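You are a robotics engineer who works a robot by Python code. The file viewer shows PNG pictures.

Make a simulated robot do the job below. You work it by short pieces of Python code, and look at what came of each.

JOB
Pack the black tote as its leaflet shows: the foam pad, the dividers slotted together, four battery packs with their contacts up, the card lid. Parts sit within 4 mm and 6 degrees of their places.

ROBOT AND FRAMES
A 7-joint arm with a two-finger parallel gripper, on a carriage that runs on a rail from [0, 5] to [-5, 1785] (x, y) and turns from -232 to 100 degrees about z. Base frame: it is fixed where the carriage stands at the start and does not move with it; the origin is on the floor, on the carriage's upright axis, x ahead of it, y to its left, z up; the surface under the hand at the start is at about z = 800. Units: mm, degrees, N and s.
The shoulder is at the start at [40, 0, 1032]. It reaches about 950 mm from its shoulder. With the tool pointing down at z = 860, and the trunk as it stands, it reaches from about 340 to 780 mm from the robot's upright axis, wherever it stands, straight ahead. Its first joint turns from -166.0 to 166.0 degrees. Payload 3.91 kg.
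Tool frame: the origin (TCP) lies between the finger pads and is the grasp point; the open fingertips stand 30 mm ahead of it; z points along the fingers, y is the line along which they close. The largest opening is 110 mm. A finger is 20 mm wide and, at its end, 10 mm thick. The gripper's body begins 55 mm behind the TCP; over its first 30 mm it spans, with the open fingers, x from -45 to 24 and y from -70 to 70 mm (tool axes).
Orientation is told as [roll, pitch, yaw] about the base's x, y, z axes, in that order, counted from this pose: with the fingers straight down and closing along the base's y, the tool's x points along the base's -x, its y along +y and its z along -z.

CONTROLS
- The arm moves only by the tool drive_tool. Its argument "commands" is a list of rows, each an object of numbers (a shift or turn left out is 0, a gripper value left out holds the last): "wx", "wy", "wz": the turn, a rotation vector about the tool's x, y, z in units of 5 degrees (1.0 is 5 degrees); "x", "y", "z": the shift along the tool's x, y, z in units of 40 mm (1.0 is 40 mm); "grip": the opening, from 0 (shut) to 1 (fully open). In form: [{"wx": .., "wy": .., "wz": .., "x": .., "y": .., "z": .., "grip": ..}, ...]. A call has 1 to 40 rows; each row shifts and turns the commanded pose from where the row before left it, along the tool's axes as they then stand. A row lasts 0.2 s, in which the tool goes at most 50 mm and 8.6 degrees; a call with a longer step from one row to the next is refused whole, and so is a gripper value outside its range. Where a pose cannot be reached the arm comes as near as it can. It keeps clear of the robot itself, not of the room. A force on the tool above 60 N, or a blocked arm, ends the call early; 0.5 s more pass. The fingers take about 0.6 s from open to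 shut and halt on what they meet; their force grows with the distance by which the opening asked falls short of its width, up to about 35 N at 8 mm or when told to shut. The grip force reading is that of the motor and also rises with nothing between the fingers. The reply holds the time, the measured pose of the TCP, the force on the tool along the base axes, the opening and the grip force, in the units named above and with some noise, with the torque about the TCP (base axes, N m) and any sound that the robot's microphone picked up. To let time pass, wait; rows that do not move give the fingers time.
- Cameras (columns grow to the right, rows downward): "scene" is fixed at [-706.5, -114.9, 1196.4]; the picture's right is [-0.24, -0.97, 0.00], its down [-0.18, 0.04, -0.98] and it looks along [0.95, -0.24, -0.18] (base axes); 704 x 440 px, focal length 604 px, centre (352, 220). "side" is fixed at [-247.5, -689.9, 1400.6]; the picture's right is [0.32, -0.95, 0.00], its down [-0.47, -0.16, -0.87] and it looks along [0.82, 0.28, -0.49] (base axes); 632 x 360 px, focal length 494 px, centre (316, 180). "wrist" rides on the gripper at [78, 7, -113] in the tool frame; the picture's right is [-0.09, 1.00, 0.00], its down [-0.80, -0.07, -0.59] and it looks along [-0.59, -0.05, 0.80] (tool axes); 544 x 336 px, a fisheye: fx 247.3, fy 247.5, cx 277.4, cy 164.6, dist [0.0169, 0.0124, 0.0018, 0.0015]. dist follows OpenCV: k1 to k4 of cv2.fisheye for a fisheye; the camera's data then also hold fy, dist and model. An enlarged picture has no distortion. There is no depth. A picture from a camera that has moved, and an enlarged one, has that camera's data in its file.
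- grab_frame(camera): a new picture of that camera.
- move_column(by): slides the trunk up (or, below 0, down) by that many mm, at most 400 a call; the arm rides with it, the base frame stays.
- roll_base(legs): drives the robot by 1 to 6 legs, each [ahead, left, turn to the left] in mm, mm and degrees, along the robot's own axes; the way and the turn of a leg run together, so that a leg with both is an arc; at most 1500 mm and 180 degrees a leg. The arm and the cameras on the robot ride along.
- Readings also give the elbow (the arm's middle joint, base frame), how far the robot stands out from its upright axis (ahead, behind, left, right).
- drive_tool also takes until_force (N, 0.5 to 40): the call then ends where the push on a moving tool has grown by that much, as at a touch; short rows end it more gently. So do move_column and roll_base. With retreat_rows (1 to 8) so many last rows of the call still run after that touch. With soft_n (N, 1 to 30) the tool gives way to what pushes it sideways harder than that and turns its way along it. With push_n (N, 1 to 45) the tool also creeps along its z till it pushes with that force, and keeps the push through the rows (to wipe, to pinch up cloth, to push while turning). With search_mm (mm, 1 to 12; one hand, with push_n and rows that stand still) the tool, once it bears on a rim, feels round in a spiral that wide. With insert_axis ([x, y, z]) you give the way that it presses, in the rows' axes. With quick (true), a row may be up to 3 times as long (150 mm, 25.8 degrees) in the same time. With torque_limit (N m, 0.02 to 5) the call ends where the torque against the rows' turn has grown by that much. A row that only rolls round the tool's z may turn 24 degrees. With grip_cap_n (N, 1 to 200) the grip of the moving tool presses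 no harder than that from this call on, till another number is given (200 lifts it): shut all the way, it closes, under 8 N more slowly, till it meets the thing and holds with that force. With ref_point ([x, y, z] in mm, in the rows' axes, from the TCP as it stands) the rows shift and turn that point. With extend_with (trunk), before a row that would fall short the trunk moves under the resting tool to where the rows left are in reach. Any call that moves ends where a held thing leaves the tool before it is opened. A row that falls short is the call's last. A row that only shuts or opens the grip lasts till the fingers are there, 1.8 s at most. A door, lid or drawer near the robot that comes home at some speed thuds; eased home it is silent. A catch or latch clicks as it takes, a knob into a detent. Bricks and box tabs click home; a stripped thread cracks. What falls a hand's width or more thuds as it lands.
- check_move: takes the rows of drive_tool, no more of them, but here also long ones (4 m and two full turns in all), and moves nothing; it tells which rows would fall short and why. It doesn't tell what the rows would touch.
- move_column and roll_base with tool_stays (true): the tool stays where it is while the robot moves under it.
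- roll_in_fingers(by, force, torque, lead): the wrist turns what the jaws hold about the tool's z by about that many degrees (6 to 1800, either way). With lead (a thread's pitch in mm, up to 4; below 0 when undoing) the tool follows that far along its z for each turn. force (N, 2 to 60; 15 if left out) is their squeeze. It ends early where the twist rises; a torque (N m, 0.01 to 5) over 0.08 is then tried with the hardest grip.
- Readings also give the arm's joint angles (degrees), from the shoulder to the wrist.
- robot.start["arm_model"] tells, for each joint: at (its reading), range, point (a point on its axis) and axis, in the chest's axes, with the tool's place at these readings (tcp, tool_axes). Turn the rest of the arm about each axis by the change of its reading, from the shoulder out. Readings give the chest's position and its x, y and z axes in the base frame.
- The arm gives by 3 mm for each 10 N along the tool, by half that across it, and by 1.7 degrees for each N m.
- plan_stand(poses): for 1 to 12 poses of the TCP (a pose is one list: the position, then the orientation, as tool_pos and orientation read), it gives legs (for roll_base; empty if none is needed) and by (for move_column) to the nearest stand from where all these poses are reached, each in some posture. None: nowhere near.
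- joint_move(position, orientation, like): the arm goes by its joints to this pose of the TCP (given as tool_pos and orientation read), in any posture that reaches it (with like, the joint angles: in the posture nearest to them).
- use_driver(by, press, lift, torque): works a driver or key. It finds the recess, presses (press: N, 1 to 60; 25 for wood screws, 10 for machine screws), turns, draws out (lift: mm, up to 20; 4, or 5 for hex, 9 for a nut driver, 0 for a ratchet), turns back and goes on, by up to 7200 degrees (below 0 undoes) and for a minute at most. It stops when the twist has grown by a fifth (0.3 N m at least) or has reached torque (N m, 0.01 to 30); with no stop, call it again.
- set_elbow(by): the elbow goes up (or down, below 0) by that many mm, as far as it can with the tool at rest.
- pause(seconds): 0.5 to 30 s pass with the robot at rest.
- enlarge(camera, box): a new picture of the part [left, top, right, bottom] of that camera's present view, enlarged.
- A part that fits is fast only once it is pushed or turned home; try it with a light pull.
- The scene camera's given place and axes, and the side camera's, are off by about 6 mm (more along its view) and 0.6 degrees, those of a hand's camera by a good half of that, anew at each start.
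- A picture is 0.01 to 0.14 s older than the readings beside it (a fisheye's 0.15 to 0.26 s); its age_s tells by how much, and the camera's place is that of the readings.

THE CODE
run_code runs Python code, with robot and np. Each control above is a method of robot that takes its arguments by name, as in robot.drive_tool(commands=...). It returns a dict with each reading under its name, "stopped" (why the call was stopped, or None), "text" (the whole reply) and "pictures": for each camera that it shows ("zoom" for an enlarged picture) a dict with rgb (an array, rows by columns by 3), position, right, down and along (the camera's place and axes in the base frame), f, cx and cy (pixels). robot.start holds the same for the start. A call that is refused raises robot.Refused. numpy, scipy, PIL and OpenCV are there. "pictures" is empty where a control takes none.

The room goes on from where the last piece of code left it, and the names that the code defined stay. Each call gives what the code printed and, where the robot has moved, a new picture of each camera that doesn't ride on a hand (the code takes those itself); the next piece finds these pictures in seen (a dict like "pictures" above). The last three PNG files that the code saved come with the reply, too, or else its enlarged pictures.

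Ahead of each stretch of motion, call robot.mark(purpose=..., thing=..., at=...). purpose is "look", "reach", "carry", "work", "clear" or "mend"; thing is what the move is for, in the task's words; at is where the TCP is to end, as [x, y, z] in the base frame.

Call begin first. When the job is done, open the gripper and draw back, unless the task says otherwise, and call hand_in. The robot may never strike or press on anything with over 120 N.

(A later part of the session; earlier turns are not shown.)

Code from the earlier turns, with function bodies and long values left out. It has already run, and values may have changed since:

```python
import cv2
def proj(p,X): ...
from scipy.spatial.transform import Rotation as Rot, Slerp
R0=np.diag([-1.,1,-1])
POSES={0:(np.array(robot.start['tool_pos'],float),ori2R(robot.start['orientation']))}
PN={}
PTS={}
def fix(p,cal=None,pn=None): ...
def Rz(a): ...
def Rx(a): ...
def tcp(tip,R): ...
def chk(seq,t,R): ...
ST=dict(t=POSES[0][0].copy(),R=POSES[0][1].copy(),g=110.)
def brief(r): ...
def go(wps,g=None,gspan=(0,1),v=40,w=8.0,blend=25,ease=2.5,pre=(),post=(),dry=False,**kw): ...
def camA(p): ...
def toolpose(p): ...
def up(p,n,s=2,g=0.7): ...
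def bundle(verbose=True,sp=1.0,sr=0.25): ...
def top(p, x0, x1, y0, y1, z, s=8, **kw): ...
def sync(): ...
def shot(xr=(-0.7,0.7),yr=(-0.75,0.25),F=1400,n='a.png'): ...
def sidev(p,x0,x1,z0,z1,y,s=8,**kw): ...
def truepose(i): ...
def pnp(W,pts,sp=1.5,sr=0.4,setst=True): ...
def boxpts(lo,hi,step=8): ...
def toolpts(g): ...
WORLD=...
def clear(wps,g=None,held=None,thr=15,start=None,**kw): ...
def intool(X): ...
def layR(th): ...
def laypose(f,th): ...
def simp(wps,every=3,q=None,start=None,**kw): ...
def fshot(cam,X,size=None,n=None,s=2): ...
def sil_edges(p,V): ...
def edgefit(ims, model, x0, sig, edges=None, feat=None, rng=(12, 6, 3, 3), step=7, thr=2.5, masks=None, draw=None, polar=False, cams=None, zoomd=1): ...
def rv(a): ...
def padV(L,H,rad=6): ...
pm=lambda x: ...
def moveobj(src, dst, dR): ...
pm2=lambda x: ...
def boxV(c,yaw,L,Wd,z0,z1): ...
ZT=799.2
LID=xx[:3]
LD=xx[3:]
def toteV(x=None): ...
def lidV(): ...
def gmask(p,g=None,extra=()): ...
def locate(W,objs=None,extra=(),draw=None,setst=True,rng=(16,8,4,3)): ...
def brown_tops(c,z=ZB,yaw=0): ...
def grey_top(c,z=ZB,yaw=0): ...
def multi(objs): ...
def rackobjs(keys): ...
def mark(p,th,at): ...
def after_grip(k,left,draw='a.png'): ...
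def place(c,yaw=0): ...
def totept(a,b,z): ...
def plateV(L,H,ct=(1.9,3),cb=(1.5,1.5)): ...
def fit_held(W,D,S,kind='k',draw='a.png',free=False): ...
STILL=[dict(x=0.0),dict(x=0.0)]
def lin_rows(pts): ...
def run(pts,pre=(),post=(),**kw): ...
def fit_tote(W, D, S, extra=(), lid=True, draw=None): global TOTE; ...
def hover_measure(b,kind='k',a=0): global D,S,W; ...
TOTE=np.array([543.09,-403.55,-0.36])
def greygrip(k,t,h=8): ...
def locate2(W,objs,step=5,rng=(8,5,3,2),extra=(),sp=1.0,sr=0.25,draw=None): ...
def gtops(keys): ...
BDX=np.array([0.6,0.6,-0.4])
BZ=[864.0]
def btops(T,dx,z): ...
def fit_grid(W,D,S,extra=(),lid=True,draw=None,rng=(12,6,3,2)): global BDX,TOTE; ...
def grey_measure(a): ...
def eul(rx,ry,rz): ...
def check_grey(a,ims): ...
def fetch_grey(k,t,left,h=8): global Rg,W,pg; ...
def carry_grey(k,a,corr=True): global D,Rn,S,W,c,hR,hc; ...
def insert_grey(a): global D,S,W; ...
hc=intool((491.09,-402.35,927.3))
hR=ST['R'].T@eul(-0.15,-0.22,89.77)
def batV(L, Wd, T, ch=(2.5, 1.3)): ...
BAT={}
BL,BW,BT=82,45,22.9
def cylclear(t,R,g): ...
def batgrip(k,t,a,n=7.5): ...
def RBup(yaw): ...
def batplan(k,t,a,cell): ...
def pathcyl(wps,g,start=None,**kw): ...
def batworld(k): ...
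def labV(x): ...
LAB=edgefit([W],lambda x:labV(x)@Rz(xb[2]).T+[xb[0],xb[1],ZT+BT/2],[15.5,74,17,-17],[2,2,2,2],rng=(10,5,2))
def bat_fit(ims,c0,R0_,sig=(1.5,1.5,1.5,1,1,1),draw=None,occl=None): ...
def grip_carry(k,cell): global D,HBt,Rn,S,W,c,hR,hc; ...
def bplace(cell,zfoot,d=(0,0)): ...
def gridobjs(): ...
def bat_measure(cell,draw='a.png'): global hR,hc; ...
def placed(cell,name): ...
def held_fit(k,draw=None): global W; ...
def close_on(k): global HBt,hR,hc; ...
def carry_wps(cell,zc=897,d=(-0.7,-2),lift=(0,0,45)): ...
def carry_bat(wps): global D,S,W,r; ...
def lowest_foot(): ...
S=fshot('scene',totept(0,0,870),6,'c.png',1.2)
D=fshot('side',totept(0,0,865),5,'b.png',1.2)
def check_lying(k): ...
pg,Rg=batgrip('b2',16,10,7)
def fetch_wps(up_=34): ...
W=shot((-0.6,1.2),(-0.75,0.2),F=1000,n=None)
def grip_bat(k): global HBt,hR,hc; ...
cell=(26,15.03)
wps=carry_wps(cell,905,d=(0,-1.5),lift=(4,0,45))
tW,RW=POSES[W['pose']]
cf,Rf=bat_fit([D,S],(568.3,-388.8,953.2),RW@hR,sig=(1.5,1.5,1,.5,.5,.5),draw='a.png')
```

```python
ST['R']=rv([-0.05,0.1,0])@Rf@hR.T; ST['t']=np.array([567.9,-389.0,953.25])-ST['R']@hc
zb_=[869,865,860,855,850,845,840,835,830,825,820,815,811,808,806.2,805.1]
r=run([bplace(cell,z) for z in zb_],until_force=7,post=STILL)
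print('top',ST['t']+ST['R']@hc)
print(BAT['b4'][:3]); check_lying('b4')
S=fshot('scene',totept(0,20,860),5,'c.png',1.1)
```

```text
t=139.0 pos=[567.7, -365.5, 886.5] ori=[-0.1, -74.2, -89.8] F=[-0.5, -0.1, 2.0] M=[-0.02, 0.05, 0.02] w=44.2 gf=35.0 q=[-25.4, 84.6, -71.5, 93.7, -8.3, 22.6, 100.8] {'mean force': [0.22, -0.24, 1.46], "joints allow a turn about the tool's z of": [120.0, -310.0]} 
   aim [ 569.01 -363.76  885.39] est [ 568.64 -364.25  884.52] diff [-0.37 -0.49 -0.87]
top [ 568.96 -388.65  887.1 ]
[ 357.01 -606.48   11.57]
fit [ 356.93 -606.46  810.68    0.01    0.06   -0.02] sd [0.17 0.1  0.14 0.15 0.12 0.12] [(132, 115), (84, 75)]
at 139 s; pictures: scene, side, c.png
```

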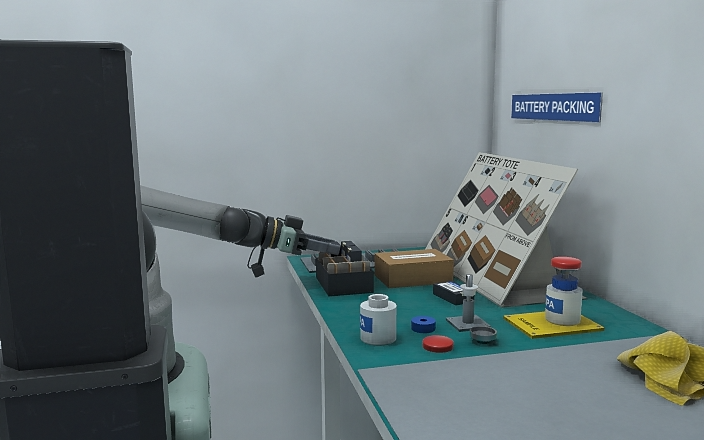

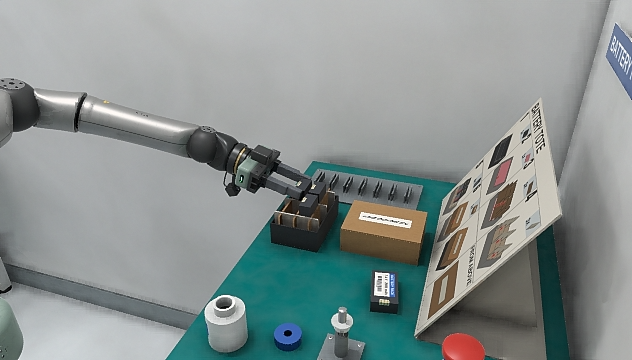

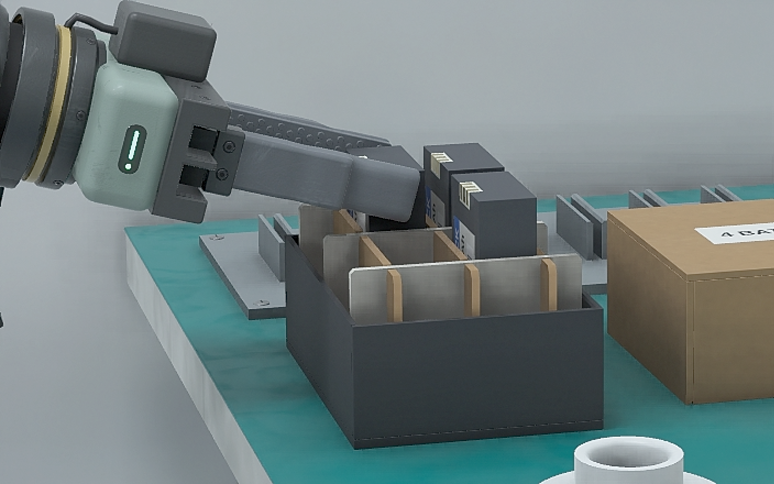

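```python
placed(cell,'p3')
pg,Rg=batgrip('b4',18,4,7)
ST['t']=ST['t']+[0.5,-1.5,0.8]
wps=fetch_wps(38); clear(wps,g=60,thr=25,blend=12); pathcyl(wps+[(pg,Rg)],60); go(wps,dry=True)
mark('clear','battery pack',wps[0][0])
run([],pre=[dict(grip=60/110)])
mark('reach','battery pack',pg)
r=go(wps,v=36,w=8,blend=12,post=STILL)
W=shot((-0.8,0.8),(-0.75,0.2),F=1000,n=None)
xb=BAT['b4']
locate(W,[batworld('b4'),labV(LAB)@Rz(xb[2]).T+[xb[0],xb[1],ZT+BT/2]],rng=(20,10,4,3),draw='a.png')
```

```text
rows 18 clearance {'fingers/b4': (8.0, 1.0), 'fingers/d1': (11.5, 0.01), 'fingers/d2': (12.9, 0.01), 'fingers/e1': (7.8, 0.01), 'fingers/e2': (7.7, 0.01), 'fingers/p1': (13.6, 0.01), 'fingers/p2': (11.5, 0.01), 'fingers/p3': (7.0, 0.01)}
cyl {}
18 every row is in reach
t=139.6 pos=[566.9, -366.0, 885.5] ori=[0.0, -73.9, -90.3] F=[0.7, -0.3, 0.8] M=[0.01, 0.02, 0.02] w=60.2 gf=0.2 q=[-25.3, 84.3, -71.3, 93.4, -8.2, 23.0, 100.7] {'mean force': [0.29, -0.1, 0.63], "joints allow a turn about the tool's z of": [120.0, -310.0]} 
   aim [ 569.51 -365.26  886.19] est [ 569.7  -364.96  885.59] diff [ 0.19  0.3  -0.61]
t=143.7 pos=[353.2, -608.0, 859.2] ori=[-0.5, 18.2, -168.5] F=[-0.6, 0.3, -0.7] M=[-0.03, 0.01, -0.03] w=60.2 gf=0.0 q=[56.2, 59.7, -23.9, 63.1, 43.7, 64.2, 78.7] {'mean force': [-0.28, -0.03, -0.19], "joints allow a turn about the tool's z of": [100.0, -290.0]} 
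   cmd [ 353.85 -606.94  860.73] err [-0.65 -1.06 -1.53] [ 0.51 -0.1   0.08]
W41 tool [ 353.38 -606.65  858.1 ] [  -0.45   18.13 -168.5 ] vs cmd [-0.47  0.29 -2.63] [ 0.44 -0.04  0.06]
fit [ 0.    0.56  1.23 -0.1   0.04 -0.09] sd [0.21 0.24 0.29 0.33 0.27 0.06] [(259, 258)]
 true [ 353.38 -606.1   859.33] [  -0.35   18.07 -168.56] vs cmd [-0.46  0.84 -1.4 ] [ 0.34  0.   -0.02]
at 144 s; pictures: scene, side, a.png
```

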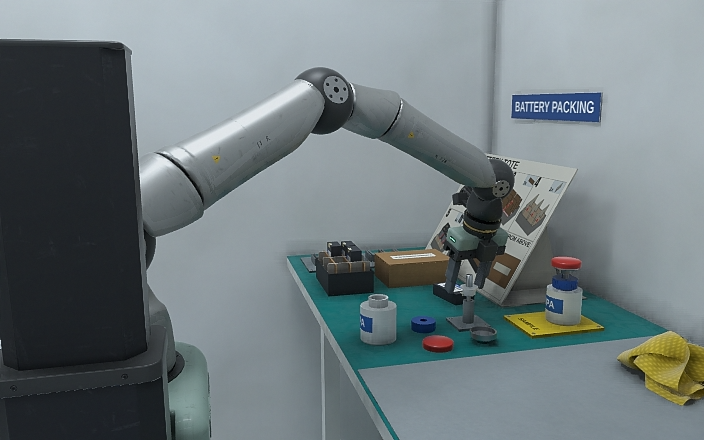

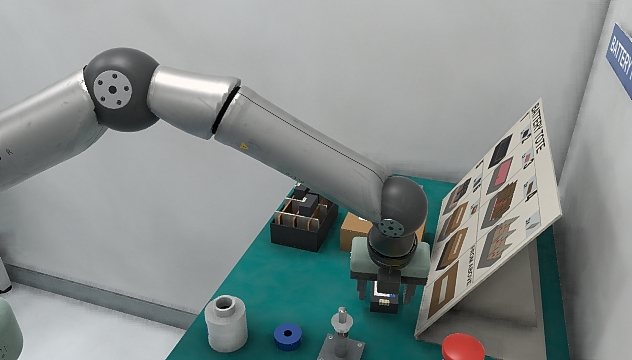

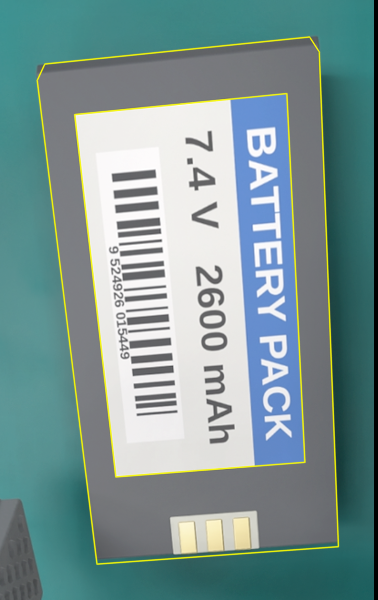

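```python
grip_bat('b4'); cell=(-26,15.03)
wps=carry_wps(cell,908,d=(0.5,-1.0),lift=(4,4,45)); clear(wps,g=45,held=HBt,thr=22,blend=12); pathcyl(wps,45); go(wps,dry=True)
up(W,'a.png',0.35)
```

```text
t=145.6 pos=[350.4, -608.3, 834.5] ori=[0.2, 18.5, -168.3] F=[0.4, 1.2, 0.7] M=[-0.04, 0.03, -0.03] w=44.3 gf=34.6 q=[56.6, 61.4, -23.0, 63.8, 44.6, 61.3, 77.0] {'mean force': [-0.14, 0.14, -0.17], "joints allow a turn about the tool's z of": [100.0, -290.0]} 
   cmd [ 351.85 -607.54  834.73] err [-1.45 -0.76 -0.23] [-0.09 -0.53  0.07]
W42 tool [ 352.22 -608.3   834.18] [   0.16   18.34 -168.38] vs cmd [ 0.38 -0.76 -0.55] [-0.08 -0.37  0.  ]
fit [ 356.38 -606.72  810.73   -0.04    0.12   -0.02] sd [0.03 0.05 0.19 0.21 0.18 0.04] [(479, 477)]
in tool [-3.04  0.11 24.25]
rows 18 clearance {'fingers/table': (7.8, 0.01), 'fingers/leaflet': 20.7, 'held/table': (3.9, 0.01), 'held/d1': (7.6, 1.0), 'held/d2': (7.1, 1.0), 'held/e2': (7.1, 1.0), 'held/e3': (7.5, 1.0), 'held/p1': (8.9, 0.96), 'held/p2': (6.1, 0.97), 'held/p3': (6.4, 0.96)}
cyl {}
18 every row is in reach
at 146 s; pictures: scene, side, a.png
```

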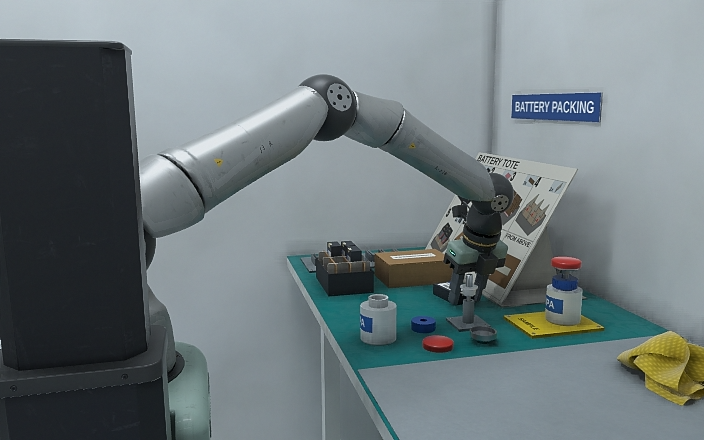

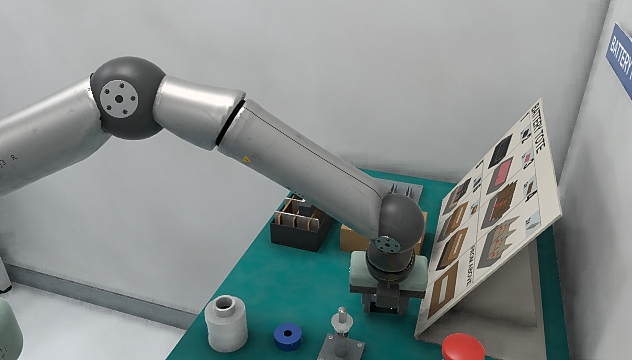

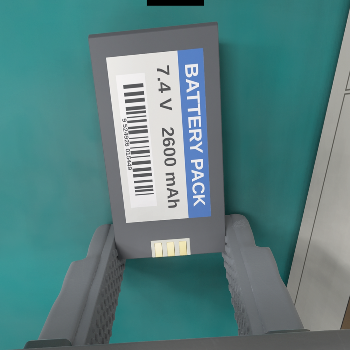

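```python
def gridobjs(): return btops(TOTE,BDX,BZ[0])[:4]+[np.array([(a-1.5,0,0),(a+1.5,0,0),(a+1.5,43.6,0),(a-1.5,43.6,0)])@Rz(TOTE[2]).T+totept(BDX.mean(),0,864.1) for a in(0,-52)]
carry_bat(wps)
tW,RW=POSES[W['pose']]
cf,Rf=bat_fit([D,S],ST['t']+ST['R']@hc,RW@hR,sig=(1.5,1.5,1,.5,.5,.5))
print('fixed only: top',cf,'foot',cf+BL*Rf[:,0],np.degrees(Rot.from_matrix(Rf@RBup(TOTE[2]).T).as_rotvec()))
```

```text
t=150.2 pos=[515.8, -366.3, 958.8] ori=[0.1, -71.9, -90.4] F=[-0.4, 0.0, -1.4] M=[0.03, -0.03, 0.01] w=44.3 gf=34.9 q=[-29.1, 74.1, -75.2, 105.8, -9.2, 16.6, 92.8] {'mean force': [0.06, 0.35, -1.35], "joints allow a turn about the tool's z of": [140.0, -310.0]} 
   cmd [ 517.45 -365.47  958.65] err [-1.65 -0.83  0.15] [-0.02 -0.05 -0.08]
W43 tool [ 516.65 -365.5   959.82] [  0.48 -71.91 -90.71] vs cmd [-0.79 -0.03  1.17] [-0.03 -0.17 -0.04]
fit [   0.15    1.34   -1.32   -0.13   -0.25    0.05  516.83 -388.32  953.88
   -0.05   -0.3     0.07] sd [0.27 0.24 0.14 0.22 0.13 0.21 0.23 0.21 0.08 0.23 0.13 0.25] [(618, 561), (40, 33), (61, 59)]
 true vs cmd [-0.64  1.31 -0.15]
 by hand [ 516.85 -388.16  953.92] [ 517.45 -388.39  871.92]
 top [ 516.83 -388.32  953.88] foot [ 517.5  -388.43  871.88] rot [-0.08 -0.47  0.03] cell [ 516.96 -388.46    0.  ]
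fit [ 516.49 -388.14  953.55   -0.36    0.09   -0.19] sd [0.46 0.2  0.26 0.22 0.42 0.25] [(43, 42), (62, 61)]
fixed only: top [ 516.49 -388.14  953.55] foot [ 516.67 -388.58  871.56] [-0.31 -0.13 -0.2 ]
at 150 s; pictures: scene, side, a.png
```

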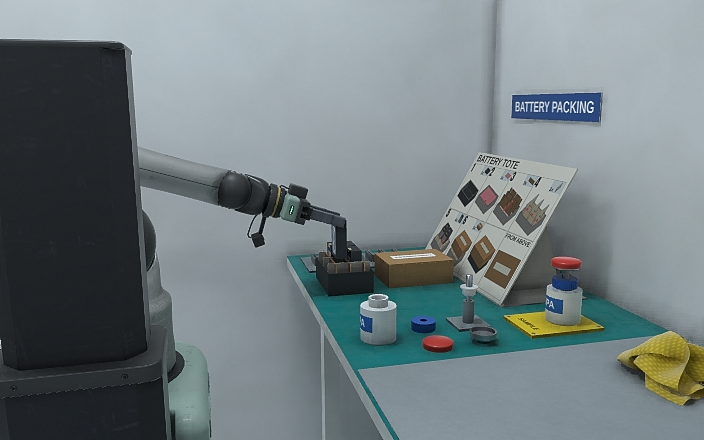

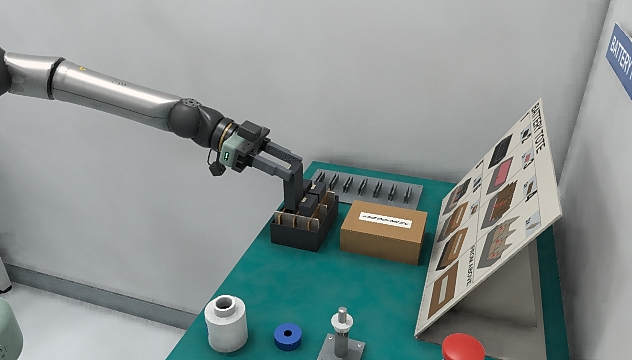

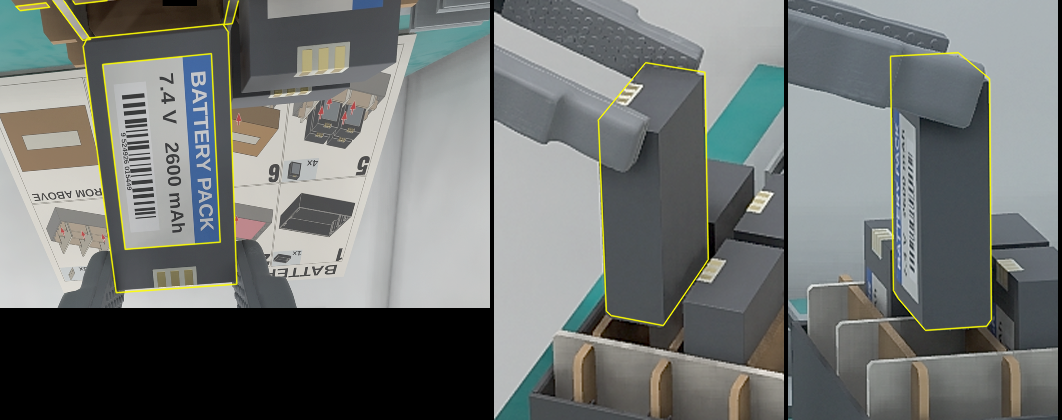

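```python
zf=lowest_foot()-0.5; print(zf)
zb_=[869,865,860,855,850,845,840,835,830,825.5,zf+1.5,zf]
r=run([bplace(cell,z) for z in zb_],until_force=6,post=[dict(x=0.0)])
assert not r['stopped']
mark('clear','battery pack',ST['t']+[0,4,24])
r=run([],pre=[dict(grip=56/110)])
S=fshot('scene',totept(0,0,870),6,'c.png',1.1); D=fshot('side',(545,-500,850),3,'b.png',1.4)
print(LID); print(edgefit([D,fshot('scene',(547,-565,830),5)],lambda x:boxV(x[:2],x[2],LD[0],LD[1],ZT,ZT+LD[2]),LID,[2,2,1],rng=(6,3)))
```

```text
820.5872631926961
t=153.2 pos=[517.2, -365.3, 906.4] ori=[-1.3, -71.7, -89.1] F=[0.0, 0.6, -1.1] M=[0.02, 0.0, 0.01] w=44.3 gf=35.7 q=[-28.3, 80.1, -72.5, 104.8, -6.4, 15.4, 95.8] {"joints allow a turn about the tool's z of": [140.0, -320.0]} 
   aim [ 516.99 -364.3   907.24] est [ 516.52 -363.26  904.57] diff [-0.47  1.04 -2.67]
t=154.1 pos=[517.1, -365.3, 906.4] ori=[-1.3, -71.7, -89.1] F=[0.2, -0.3, 0.2] M=[0.0, 0.02, -0.04] w=56.2 gf=0.0 q=[-28.3, 80.2, -72.5, 104.8, -6.4, 15.5, 95.8] {'mean force': [-0.52, 0.14, -0.17], "joints allow a turn about the tool's z of": [140.0, -320.0]} 
   aim [ 516.99 -364.3   907.24] est [ 516.91 -364.29  907.19] diff [-0.08  0.02 -0.06]
[ 547.37 -565.13    0.82]
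fit [ 547.21 -565.27    0.91] sd [0.19 0.12 0.17] [(107, 101), (147, 140)]
[ 547.21 -565.27    0.91]
at 154 s; pictures: scene, side, c.png, b.png
```

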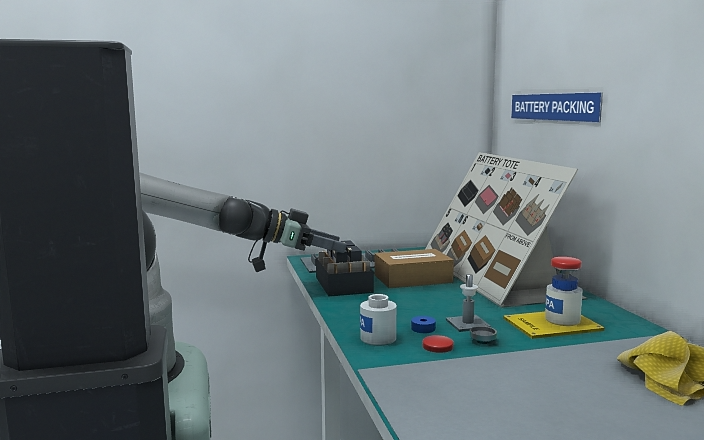

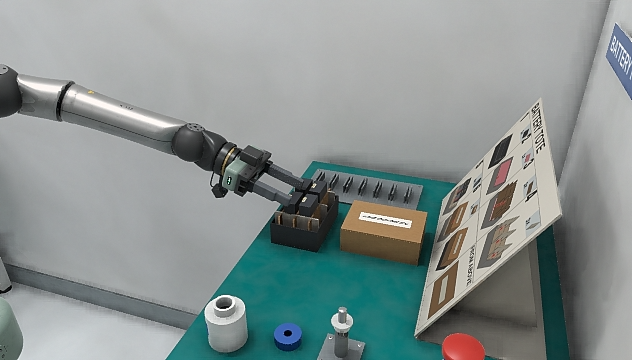

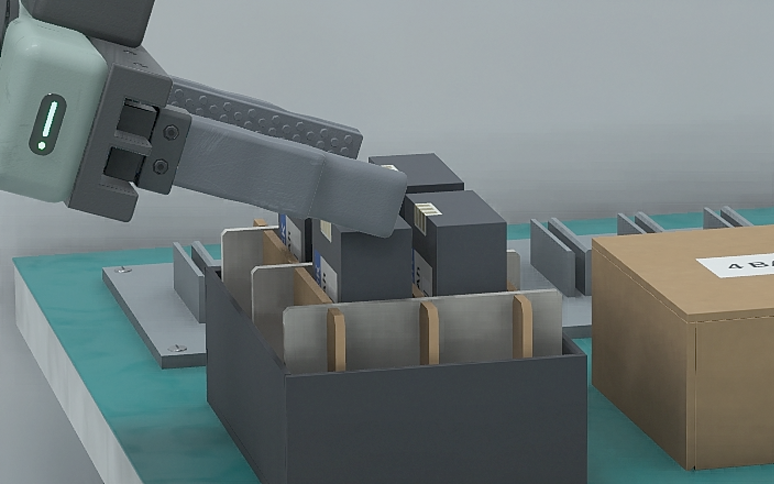

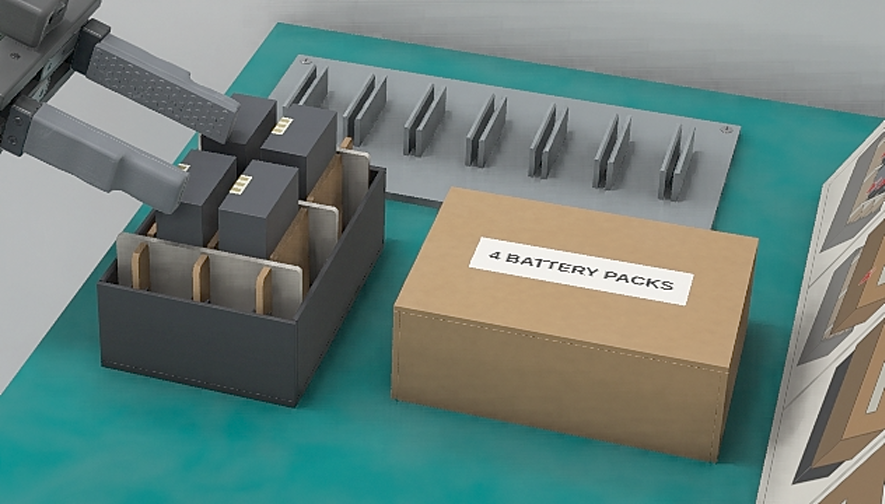

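```python
placed(cell,'p4')
Rl=Rz(LID[2])@Rx(-15)@Rz(-90)@R0; ZL=ZT+LD[2]
pg=tcp((LID[0],LID[1],ZL-22),Rl); Rg=Rl; print(pg,Rl[:,2])
ST['t']=ST['t']+[0,-1.5,-0.5]
t0=ST['t']; sl=Slerp([0,1],Rot.from_matrix([ST['R'],Rl]))
wps=[(t0+[0,0,22],None),((528,-420,950),sl(0.55).as_matrix()),(pg+[0,14,62],Rl),(pg+[0,5,32],Rl)]
clear(wps,g=110,thr=25,blend=12); q=simp(wps,every=4)
hc_=Rl.T@(np.array([LID[0],LID[1],ZL])-pg); Rp=Rz(TOTE[2]-90-LID[2])@Rl; pf=totept(0,0,890)-Rp@hc_
w2=[(pg,None),(pg+[0,0,100],None),(pf+[0,0,70],Rp),(pf,Rp)]
simp(w2,every=5,q=q,start=wps[-1]); print(chk([(p,Rl if R is None and i>0 else (ST['R'] if R is None else R)) for i,(p,R) in enumerate(wps+w2)],ST['t'],ST['R']))
```

```text
[ 547.26 -557.37  859.13] [ 0.   -0.26 -0.97]
rows 11 clearance {'fingers/lid': (7.8, 1.0), 'fingers/p1': (16.1, 0.02), 'fingers/p3': (3.9, 0.02)}
  3 [-14.  56. -60.  99.  -9.  21.  79.] 0.0
  7 [ 24.  52. -29.  69.   5.  46.  47.] 0.0
  10 [ 37.  65. -22.  45.  11.  61.  40.] 0.0
 max step [11.  9.  8. 15.  5. 11.  9.] travel [65. 51. 51. 61. 23. 47. 55.]
  4 [ 36.  62. -24.  39.  11.  71.  46.] 0.0
  9 [ 28.  61. -32.  44.  13.  79.  85.] 0.0
  14 [ 22.  60. -37.  47.  19.  88. 122.] 0.0
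  18 [ 20.  63. -37.  53.  23.  82. 132.] 0.0
 max step [2. 2. 2. 3. 2. 4. 8.] travel [18. 12. 17. 20. 13. 37. 92.]
every row is in reach
at 154 s; pictures: scene, side
```

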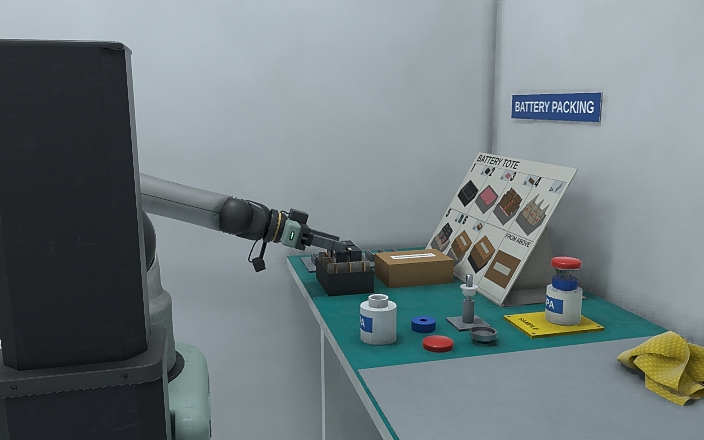

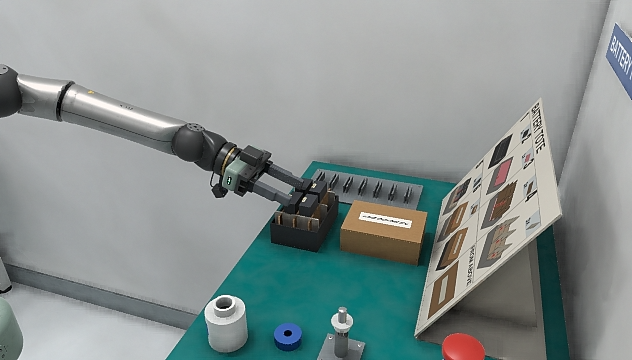

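```python
mark('reach','card lid',pg)
r=go(wps,g=110,gspan=(0.15,0.7),v=30,w=7,blend=12,post=STILL)
W=shot((-0.9,0.9),(-0.8,0.25),F=1000,n=None); up(W,'b.png',0.55)
labL=np.array([PTS[k] for k in('lab_fl','lab_fr','lab_nr','lab_nl')]); labL[:,2]=ZL+0.2
locate(W,[lidV(),labL],rng=(20,10,4,3))
print('tip off',ST['t']+30*ST['R'][:,2]-(LID[0],LID[1],ZL))
S=fshot('scene',totept(0,0,860),6,'c.png',1.3); D=fshot('side',totept(0,0,860),5)
for cl in ((26,-15.03),(-26,-15.03),(26,15.03),(-26,15.03)):
    c0=totept(cl[0]+BDX.mean(),cl[1],887.5); T=np.array([(sx*22.5,sy*11.45,0) for sx,sy in((1,1),(1,-1),(-1,-1),(-1,1))])
    x=edgefit([S,D],lambda x:T@(rv(x[3:])@Rz(TOTE[2])).T+c0+x[:3],np.zeros(6),[1.5,1.5,1,1,1,1.5],rng=(6,3,2),step=3,thr=1.5)
up(D,'a.png',1.3)
```

```text
t=157.2 pos=[547.8, -552.8, 889.9] ori=[-0.2, -14.9, -88.9] F=[0.9, -0.4, 0.3] M=[0.02, -0.03, 0.0] w=110.2 gf=0.1 q=[37.2, 65.3, -20.2, 43.9, 8.6, 61.7, 41.2] {'mean force': [-0.14, 0.13, 0.21], "joints allow a turn about the tool's z of": [140.0, -230.0]} 
   cmd [ 547.26 -552.37  891.13] err [ 0.54 -0.43 -1.23] [0.1  0.19 0.23]
W44 tool [ 548.18 -552.76  890.22] [ -0.4  -14.97 -88.79] vs cmd [ 0.91 -0.39 -0.91] [0.02 0.38 0.28]
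fit [ 0.43  0.68  0.46  0.16  0.39 -0.41] sd [0.09 0.05 0.05 0.04 0.09 0.03] [(418, 404)]
 true [ 548.61 -552.08  890.68] [ -0.8  -14.81 -89.1 ] vs cmd [ 1.35  0.29 -0.45] [ 0.18  0.78 -0.13]
tip off [0.94 5.38 9.52]
fit [ 1.93 -1.35 -0.45  0.1  -0.22 -0.63] sd [0.33 0.12 0.12 0.49 0.21 0.5 ] [(63, 62), (76, 72)]
fit [-2.38 -1.01 -0.54  0.04 -0.24 -0.36] sd [0.28 0.1  0.11 0.45 0.2  0.4 ] [(68, 68), (83, 83)]
fit [ 2.33 -0.39 -0.45  0.03 -0.17 -0.04] sd [0.33 0.11 0.12 0.48 0.21 0.46] [(64, 60), (77, 76)]
fit [-2.4  -0.17 -0.51 -0.03 -0.27 -0.17] sd [0.3  0.1  0.12 0.47 0.2  0.41] [(66, 63), (79, 78)]
at 157 s; pictures: scene, side, b.png, c.png, a.png
```

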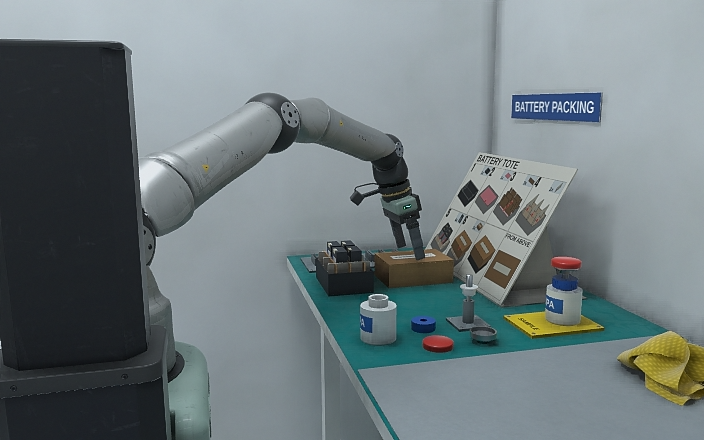

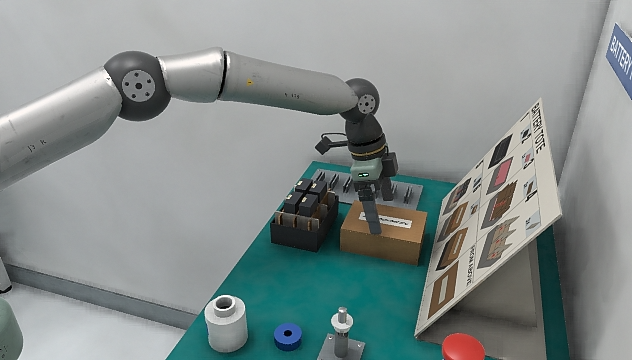

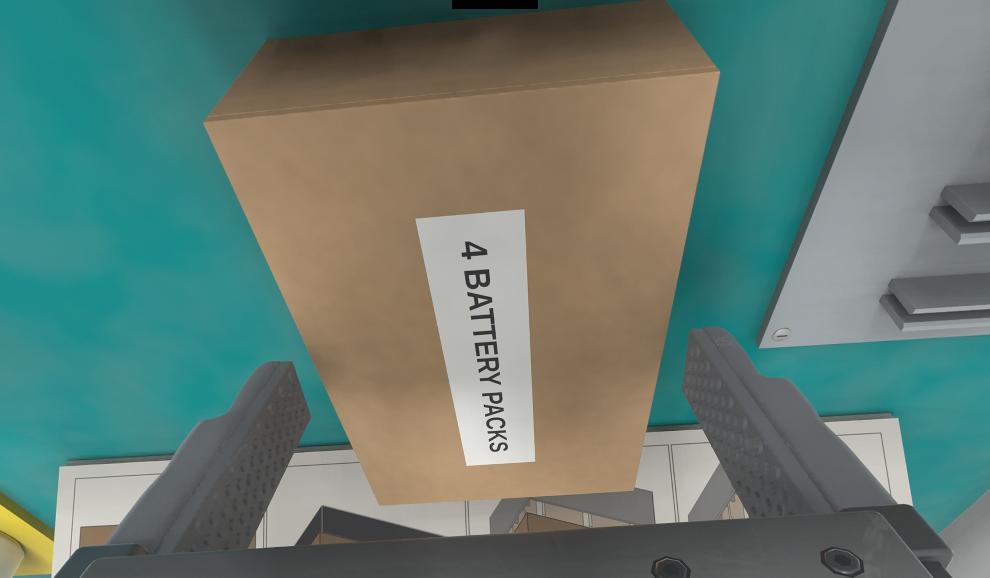

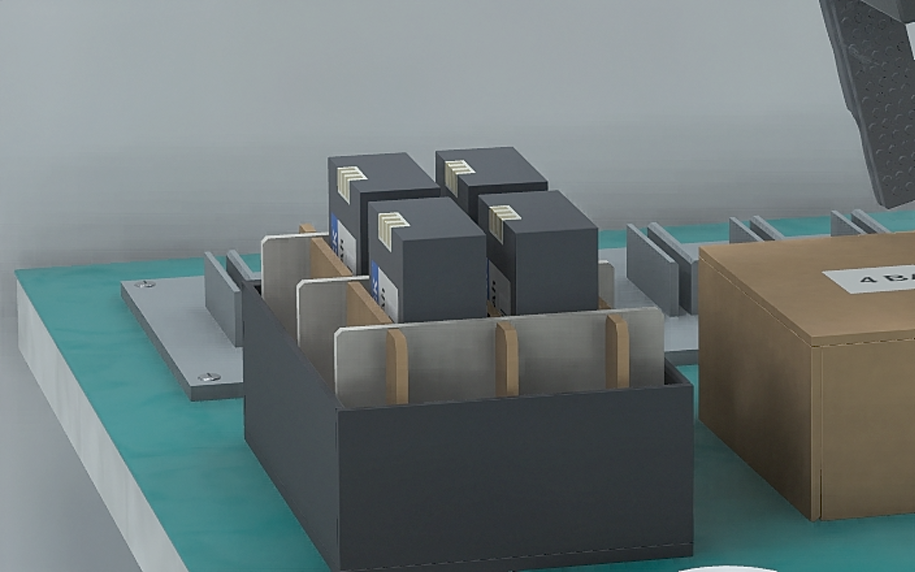

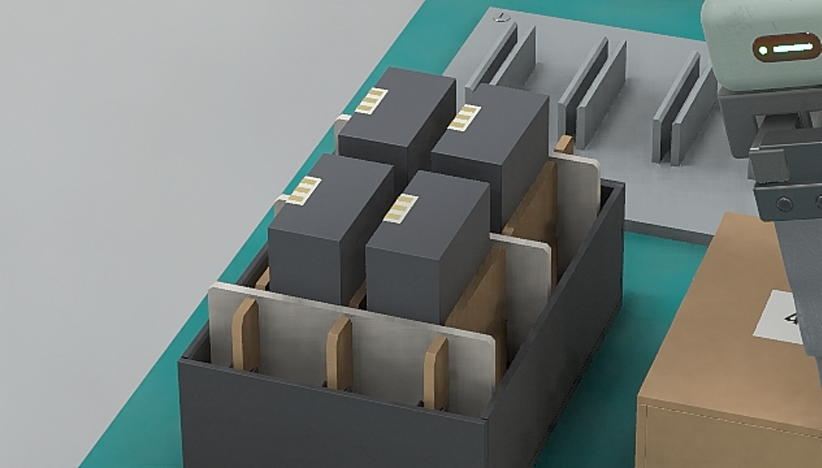

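```python
print('tote',edgefit([D,S],toteV,TOTE,[2,2,1],rng=(4,3)))
for a in (52,0,-52): print(a,totept(a,0,0)[:2]); check_grey(a+0.5,[D,S])
ST['R']=rv([0,-0.25,0.1])@ST['R']; ST['t']=ST['t']-[0.13,0,0]
r=go([(pg+[0,3.5,25],Rl),(pg,Rl)],v=5,blend=3,ease=1.5,until_force=5,post=STILL)
W=shot((-0.9,0.9),(-0.8,0.25),F=1000,n=None); up(W,'a.png',0.5)
locate(W,[lidV(),labL],rng=(10,4,3))
print('tip off',ST['t']+30*ST['R'][:,2]-(LID[0],LID[1],ZL))
```

```text
fit [ 542.41 -403.61   -0.2 ] sd [0.27 0.07 0.09] [(85, 61), (89, 70)]
tote [ 542.41 -403.61   -0.2 ]
52 [ 594.41 -403.77]
fit [ 595.33 -403.78  864.3    -0.32   89.53] sd [0.54 1.   0.23 0.3  0.57] [(43, 36), (62, 40)]
0 [ 542.41 -403.58]
fit [ 543.44 -403.59  864.03   -0.04   89.63] sd [0.46 1.   0.23 0.29 0.52] [(62, 51), (48, 45)]
-52 [ 490.41 -403.39]
fit [ 490.51 -403.39  864.12   -0.01   89.6 ] sd [0.22 1.   0.11 0.21 0.39] [(137, 137), (149, 95)]
t=159.4 pos=[544.7, -558.0, 858.5] ori=[0.2, -15.3, -88.9] F=[0.5, 0.6, -0.9] M=[0.0, -0.03, 0.02] w=110.2 gf=0.0 q=[37.8, 67.4, -19.8, 44.8, 9.0, 58.2, 41.1] {'mean force': [-0.13, -0.72, 0.23], "joints allow a turn about the tool's z of": [140.0, -230.0]} 
   cmd [ 547.26 -557.37  859.13] err [-2.56 -0.63 -0.63] [-0.3  -0.2   0.33]
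W45 tool [ 545.69 -557.23  859.4 ] [  0.19 -15.16 -89.04] vs cmd [-1.57  0.14  0.27] [-0.16 -0.19  0.19]
fit [ 0.48  0.4  -0.56  0.13  0.47 -0.37] sd [0.03 0.04 0.05 0.05 0.07 0.03] [(357, 336)]
 true [ 546.17 -556.84  858.84] [ -0.29 -15.02 -89.28] vs cmd [-1.09  0.53 -0.29] [-0.03  0.28 -0.17]
tip off [ -1.26   0.52 -22.29]
at 159 s; pictures: scene, side, a.png
```

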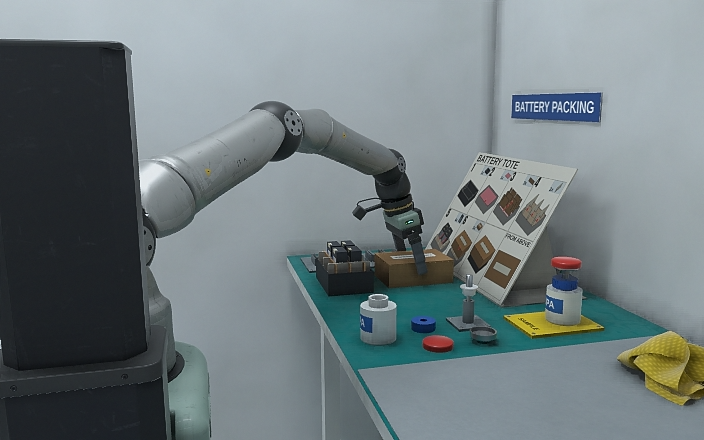

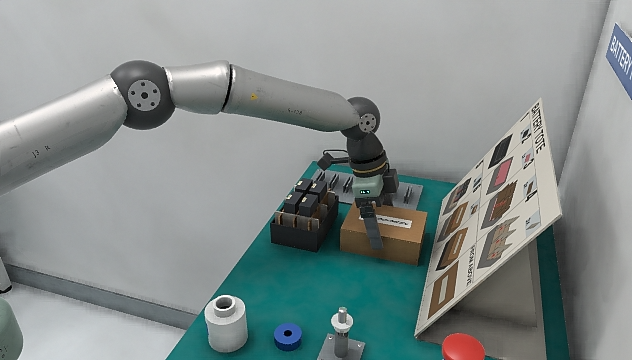

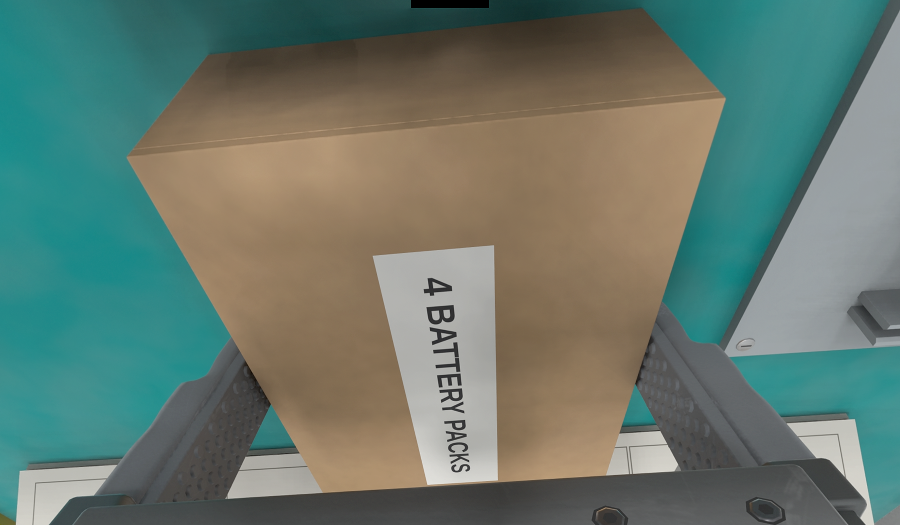

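```python
r=run([],pre=[dict(grip=0.0)],grip_cap_n=12); assert 101<r['gripper_width']<107
LV=boxV((0,0),0,LD[0],LD[1],-LD[2],0); LL=(labL-[LID[0],LID[1],ZL])@Rz(LID[2])
W=shot((-0.9,0.9),(-0.8,0.25),F=1000,n=None); i=W['pose']; t,R=POSES[i]; PN[i]=np.r_[ST['t']-t,np.degrees(Rot.from_matrix(ST['R']@R.T).as_rotvec())]
x=edgefit([W],lambda x:np.vstack([LV,LL])@(rv(x[3:])@Rz(LID[2])).T+x[:3],[LID[0]-1.2,LID[1],ZL,0,0,0],[1.5,1.5,.5,.3,.3,.7],edges=multi([LV,LL]),masks=[gmask(W)],rng=(10,4,2))
hc=intool(x[:3]); hR=ST['R'].T@rv(x[3:])@Rz(LID[2]); print('in tool',hc)
WORLD.pop('lid'); HL=boxpts((-52.8,-74.7,-53),(52.8,74.7,0),5); HL=HL[(HL[:,2]>-52.9)|(np.abs(HL[:,0])>52.7)|(np.abs(HL[:,1])>74.6)]@hR.T+hc
def lplace(zb): return place(totept(0,0,zb+LD[2]),TOTE[2]-90)
t0=ST['t']; top_=lplace(902); hov=lplace(854)
wps=[(t0+[0,0,40],None),(t0+[-2,12,98],Rz(-18)@ST['R']),((t0+top_[0])/2+[0,12,58],Rz(-55)@ST['R']),top_,hov]
clear(wps,g=105,held=HL,thr=20,blend=12); go(wps,dry=True); up(W,'a.png',0.25)
```

```text
t=160.2 pos=[544.7, -558.0, 858.6] ori=[0.1, -15.2, -88.9] F=[0.0, -0.4, -0.3] M=[0.02, 0.02, 0.01] w=105.3 gf=11.0 q=[37.8, 67.4, -19.8, 44.7, 9.0, 58.3, 41.1] {'mean force': [-0.39, 0.12, 0.07], "joints allow a turn about the tool's z of": [140.0, -230.0]} 
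   aim [ 546.17 -556.84  858.84] est [ 546.14 -556.78  858.97] diff [-0.03  0.06  0.13]
W46 tool [ 545.67 -557.18  859.53] [  0.16 -15.13 -89.02] vs cmd [-0.5  -0.34  0.69] [-0.1  -0.44  0.37]
fit [ 546.12 -565.24  852.06   -0.06   -0.02    0.05] sd [0.02 0.03 0.05 0.04 0.06 0.02] [(508, 492)]
in tool [-6.36 -0.12  8.72]
rows 16 clearance {'fingers/e2': (19.7, 1.0), 'held/table': (3.5, 0.02), 'held/tote_n': (7.9, 1.0), 'held/tote_f': (7.9, 1.0), 'held/tote_l': (8.0, 1.0), 'held/tote_r': (7.9, 1.0), 'held/d1': (7.2, 0.97), 'held/d2': (7.1, 0.97), 'held/d3': (7.0, 0.97), 'held/e1': (7.6, 0.97), 'held/e2': (7.4, 0.97), 'held/e3': (7.2, 0.97), 'held/p1': (14.7, 0.41), 'held/p2': (14.0, 0.38), 'held/p3': (17.1, 0.75), 'held/p4': (16.2, 0.8), 'held/leaflet': 18.0}
16 every row is in reach
at 160 s; pictures: scene, side, a.png
```

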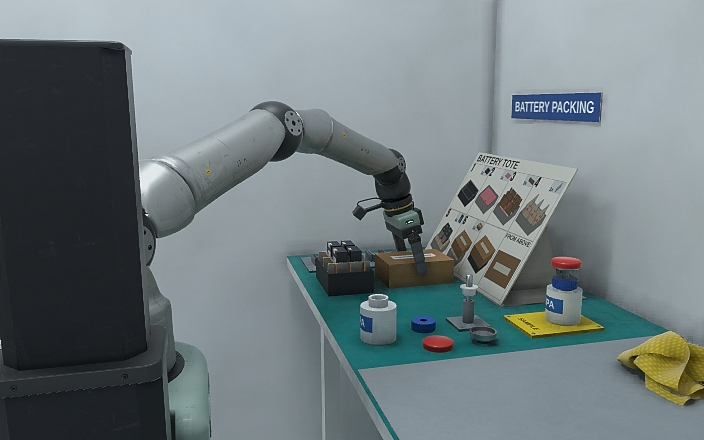

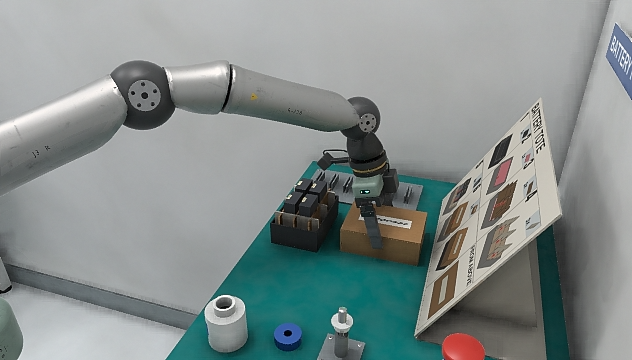

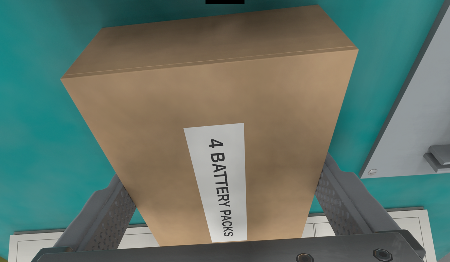

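```python
wps[-1]=lplace(871)
mark('carry','card lid',lplace(836.5)[0])
r=go(wps,v=30,w=7.5,blend=12,post=STILL)
def lid_measure(draw='a.png'):
    global S,D,TOTE
    S=fshot('scene',totept(0,0,860),4.6); D=fshot('side',totept(0,0,860),3.6)
    c0=ST['t']+ST['R']@hc; R0_=ST['R']@hR; ms=[gmask(D),gmask(S)]
    def ed(p,V,j): return sil_edges(p,V)+[(a,b) for a,b in[((k),(k+4)) for k in range(4)]+[(4+k,4+(k+1)%4) for k in range(4)] if np.argmin(np.linalg.norm(V[4:]-p['position'],axis=1))+4 in(a,b)]
    x=edgefit([D,S],lambda x:LV@(rv(x[3:])@R0_).T+x[:3],[*c0,0,0,0],[2,2,2,1,1,1],edges=ed,masks=ms,rng=(10,5,3,2),step=4,draw=draw)
    Rn=rv(x[3:])@R0_
    for m,p in zip(ms,(D,S)): cv2.fillConvexPoly(m,cv2.convexHull(proj(fix(p),LV@Rn.T+x[:3]).astype(np.int32)),1)
    xt=edgefit([D,S],toteV,TOTE,[1,1,.5],masks=ms,rng=(6,3,2),step=4)
    print('lid top',x[:3],'bottom',x[:3]-LD[2]*Rn[:,2],'rot',np.degrees(Rot.from_matrix(Rn@Rz(TOTE[2]-90).T).as_rotvec()),'tote',xt); return x[:3],Rn
c,Rn=lid_measure()
```

```text
t=164.1 pos=[549.0, -404.8, 931.6] ori=[-0.3, -14.3, 179.8] F=[-0.4, 0.1, -1.0] M=[0.03, 0.04, 0.02] w=105.3 gf=10.7 q=[21.7, 60.4, -34.8, 52.2, 20.3, 84.6, 132.5] {'mean force': [-0.04, 0.37, -0.53], "joints allow a turn about the tool's z of": [50.0, -330.0]} 
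   cmd [ 550.81 -403.8   930.73] err [-1.81 -1.    0.87] [-0.01 -0.66  0.15]
fit [ 540.73 -404.42  924.75    0.4    -0.96    0.03] sd [0.19 0.09 0.08 0.09 0.05 0.08] [(250, 246), (255, 248)]
fit [ 542.58 -403.64   -0.17] sd [0.17 0.08 0.09] [(121, 120), (137, 133)]
lid top [ 540.73 -404.42  924.75] bottom [ 541.62 -404.04  871.81] rot [ 0.4  -0.96  0.03] tote [ 542.58 -403.64   -0.17]
at 164 s; pictures: scene, side, a.png
```

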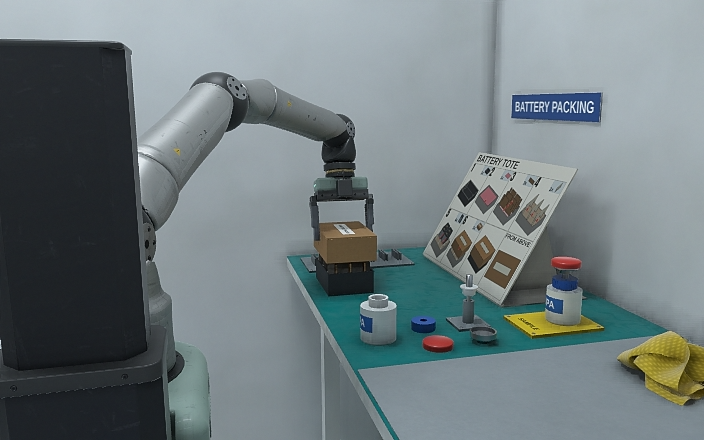

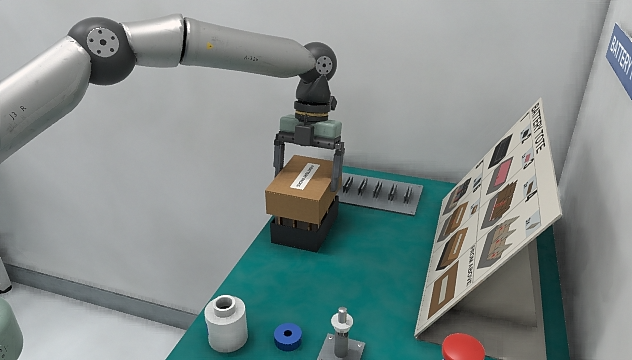

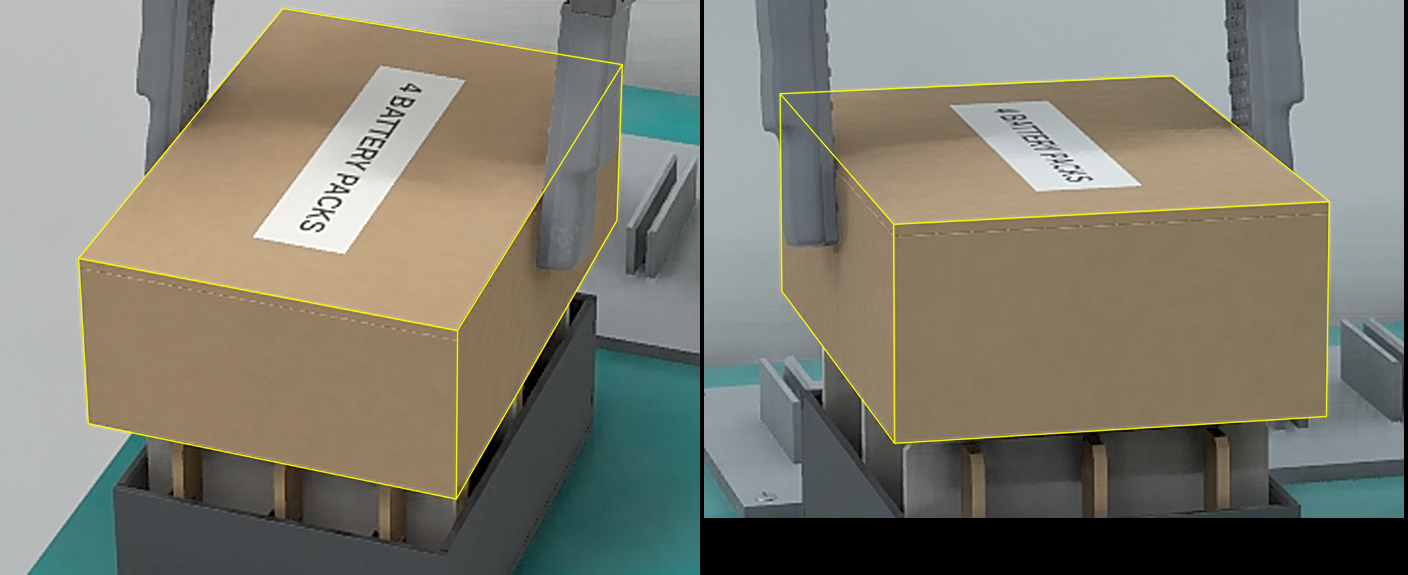

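```python
hc=intool(c+[0.3,0.1,0]); hR=ST['R'].T@rv([-0.05,0.1,0])@Rn
zs=[868,863,858,853.5,850,847,844.5,842,839.5,837.5,836,835]
r=run([lplace(z) for z in zs],until_force=7,post=STILL)
c,Rn=lid_measure()
```

```text
t=167.1 pos=[550.8, -403.1, 897.7] ori=[0.1, -15.1, 179.9] F=[-2.0, 0.8, 5.5] M=[0.05, 0.05, 0.01] w=105.3 gf=10.4 q=[21.4, 63.2, -34.4, 52.6, 20.5, 81.9, 133.2] {'mean force': [-1.42, 0.86, 3.87], "joints allow a turn about the tool's z of": [40.0, -330.0]} 
   aim [ 552.27 -403.03  893.79] est [ 552.98 -402.26  896.8 ] diff [0.71 0.77 3.02]
fit [ 543.2  -403.28  889.99   -0.01   -0.11    0.09] sd [0.19 0.09 0.09 0.1  0.05 0.08] [(244, 244), (253, 251)]
fit [ 542.58 -403.63   -0.16] sd [0.18 0.09 0.11] [(97, 97), (110, 109)]
lid top [ 543.2  -403.28  889.99] bottom [ 543.3  -403.29  837.04] rot [-0.01 -0.11  0.09] tote [ 542.58 -403.63   -0.16]
at 167 s; pictures: scene, side, a.png
```

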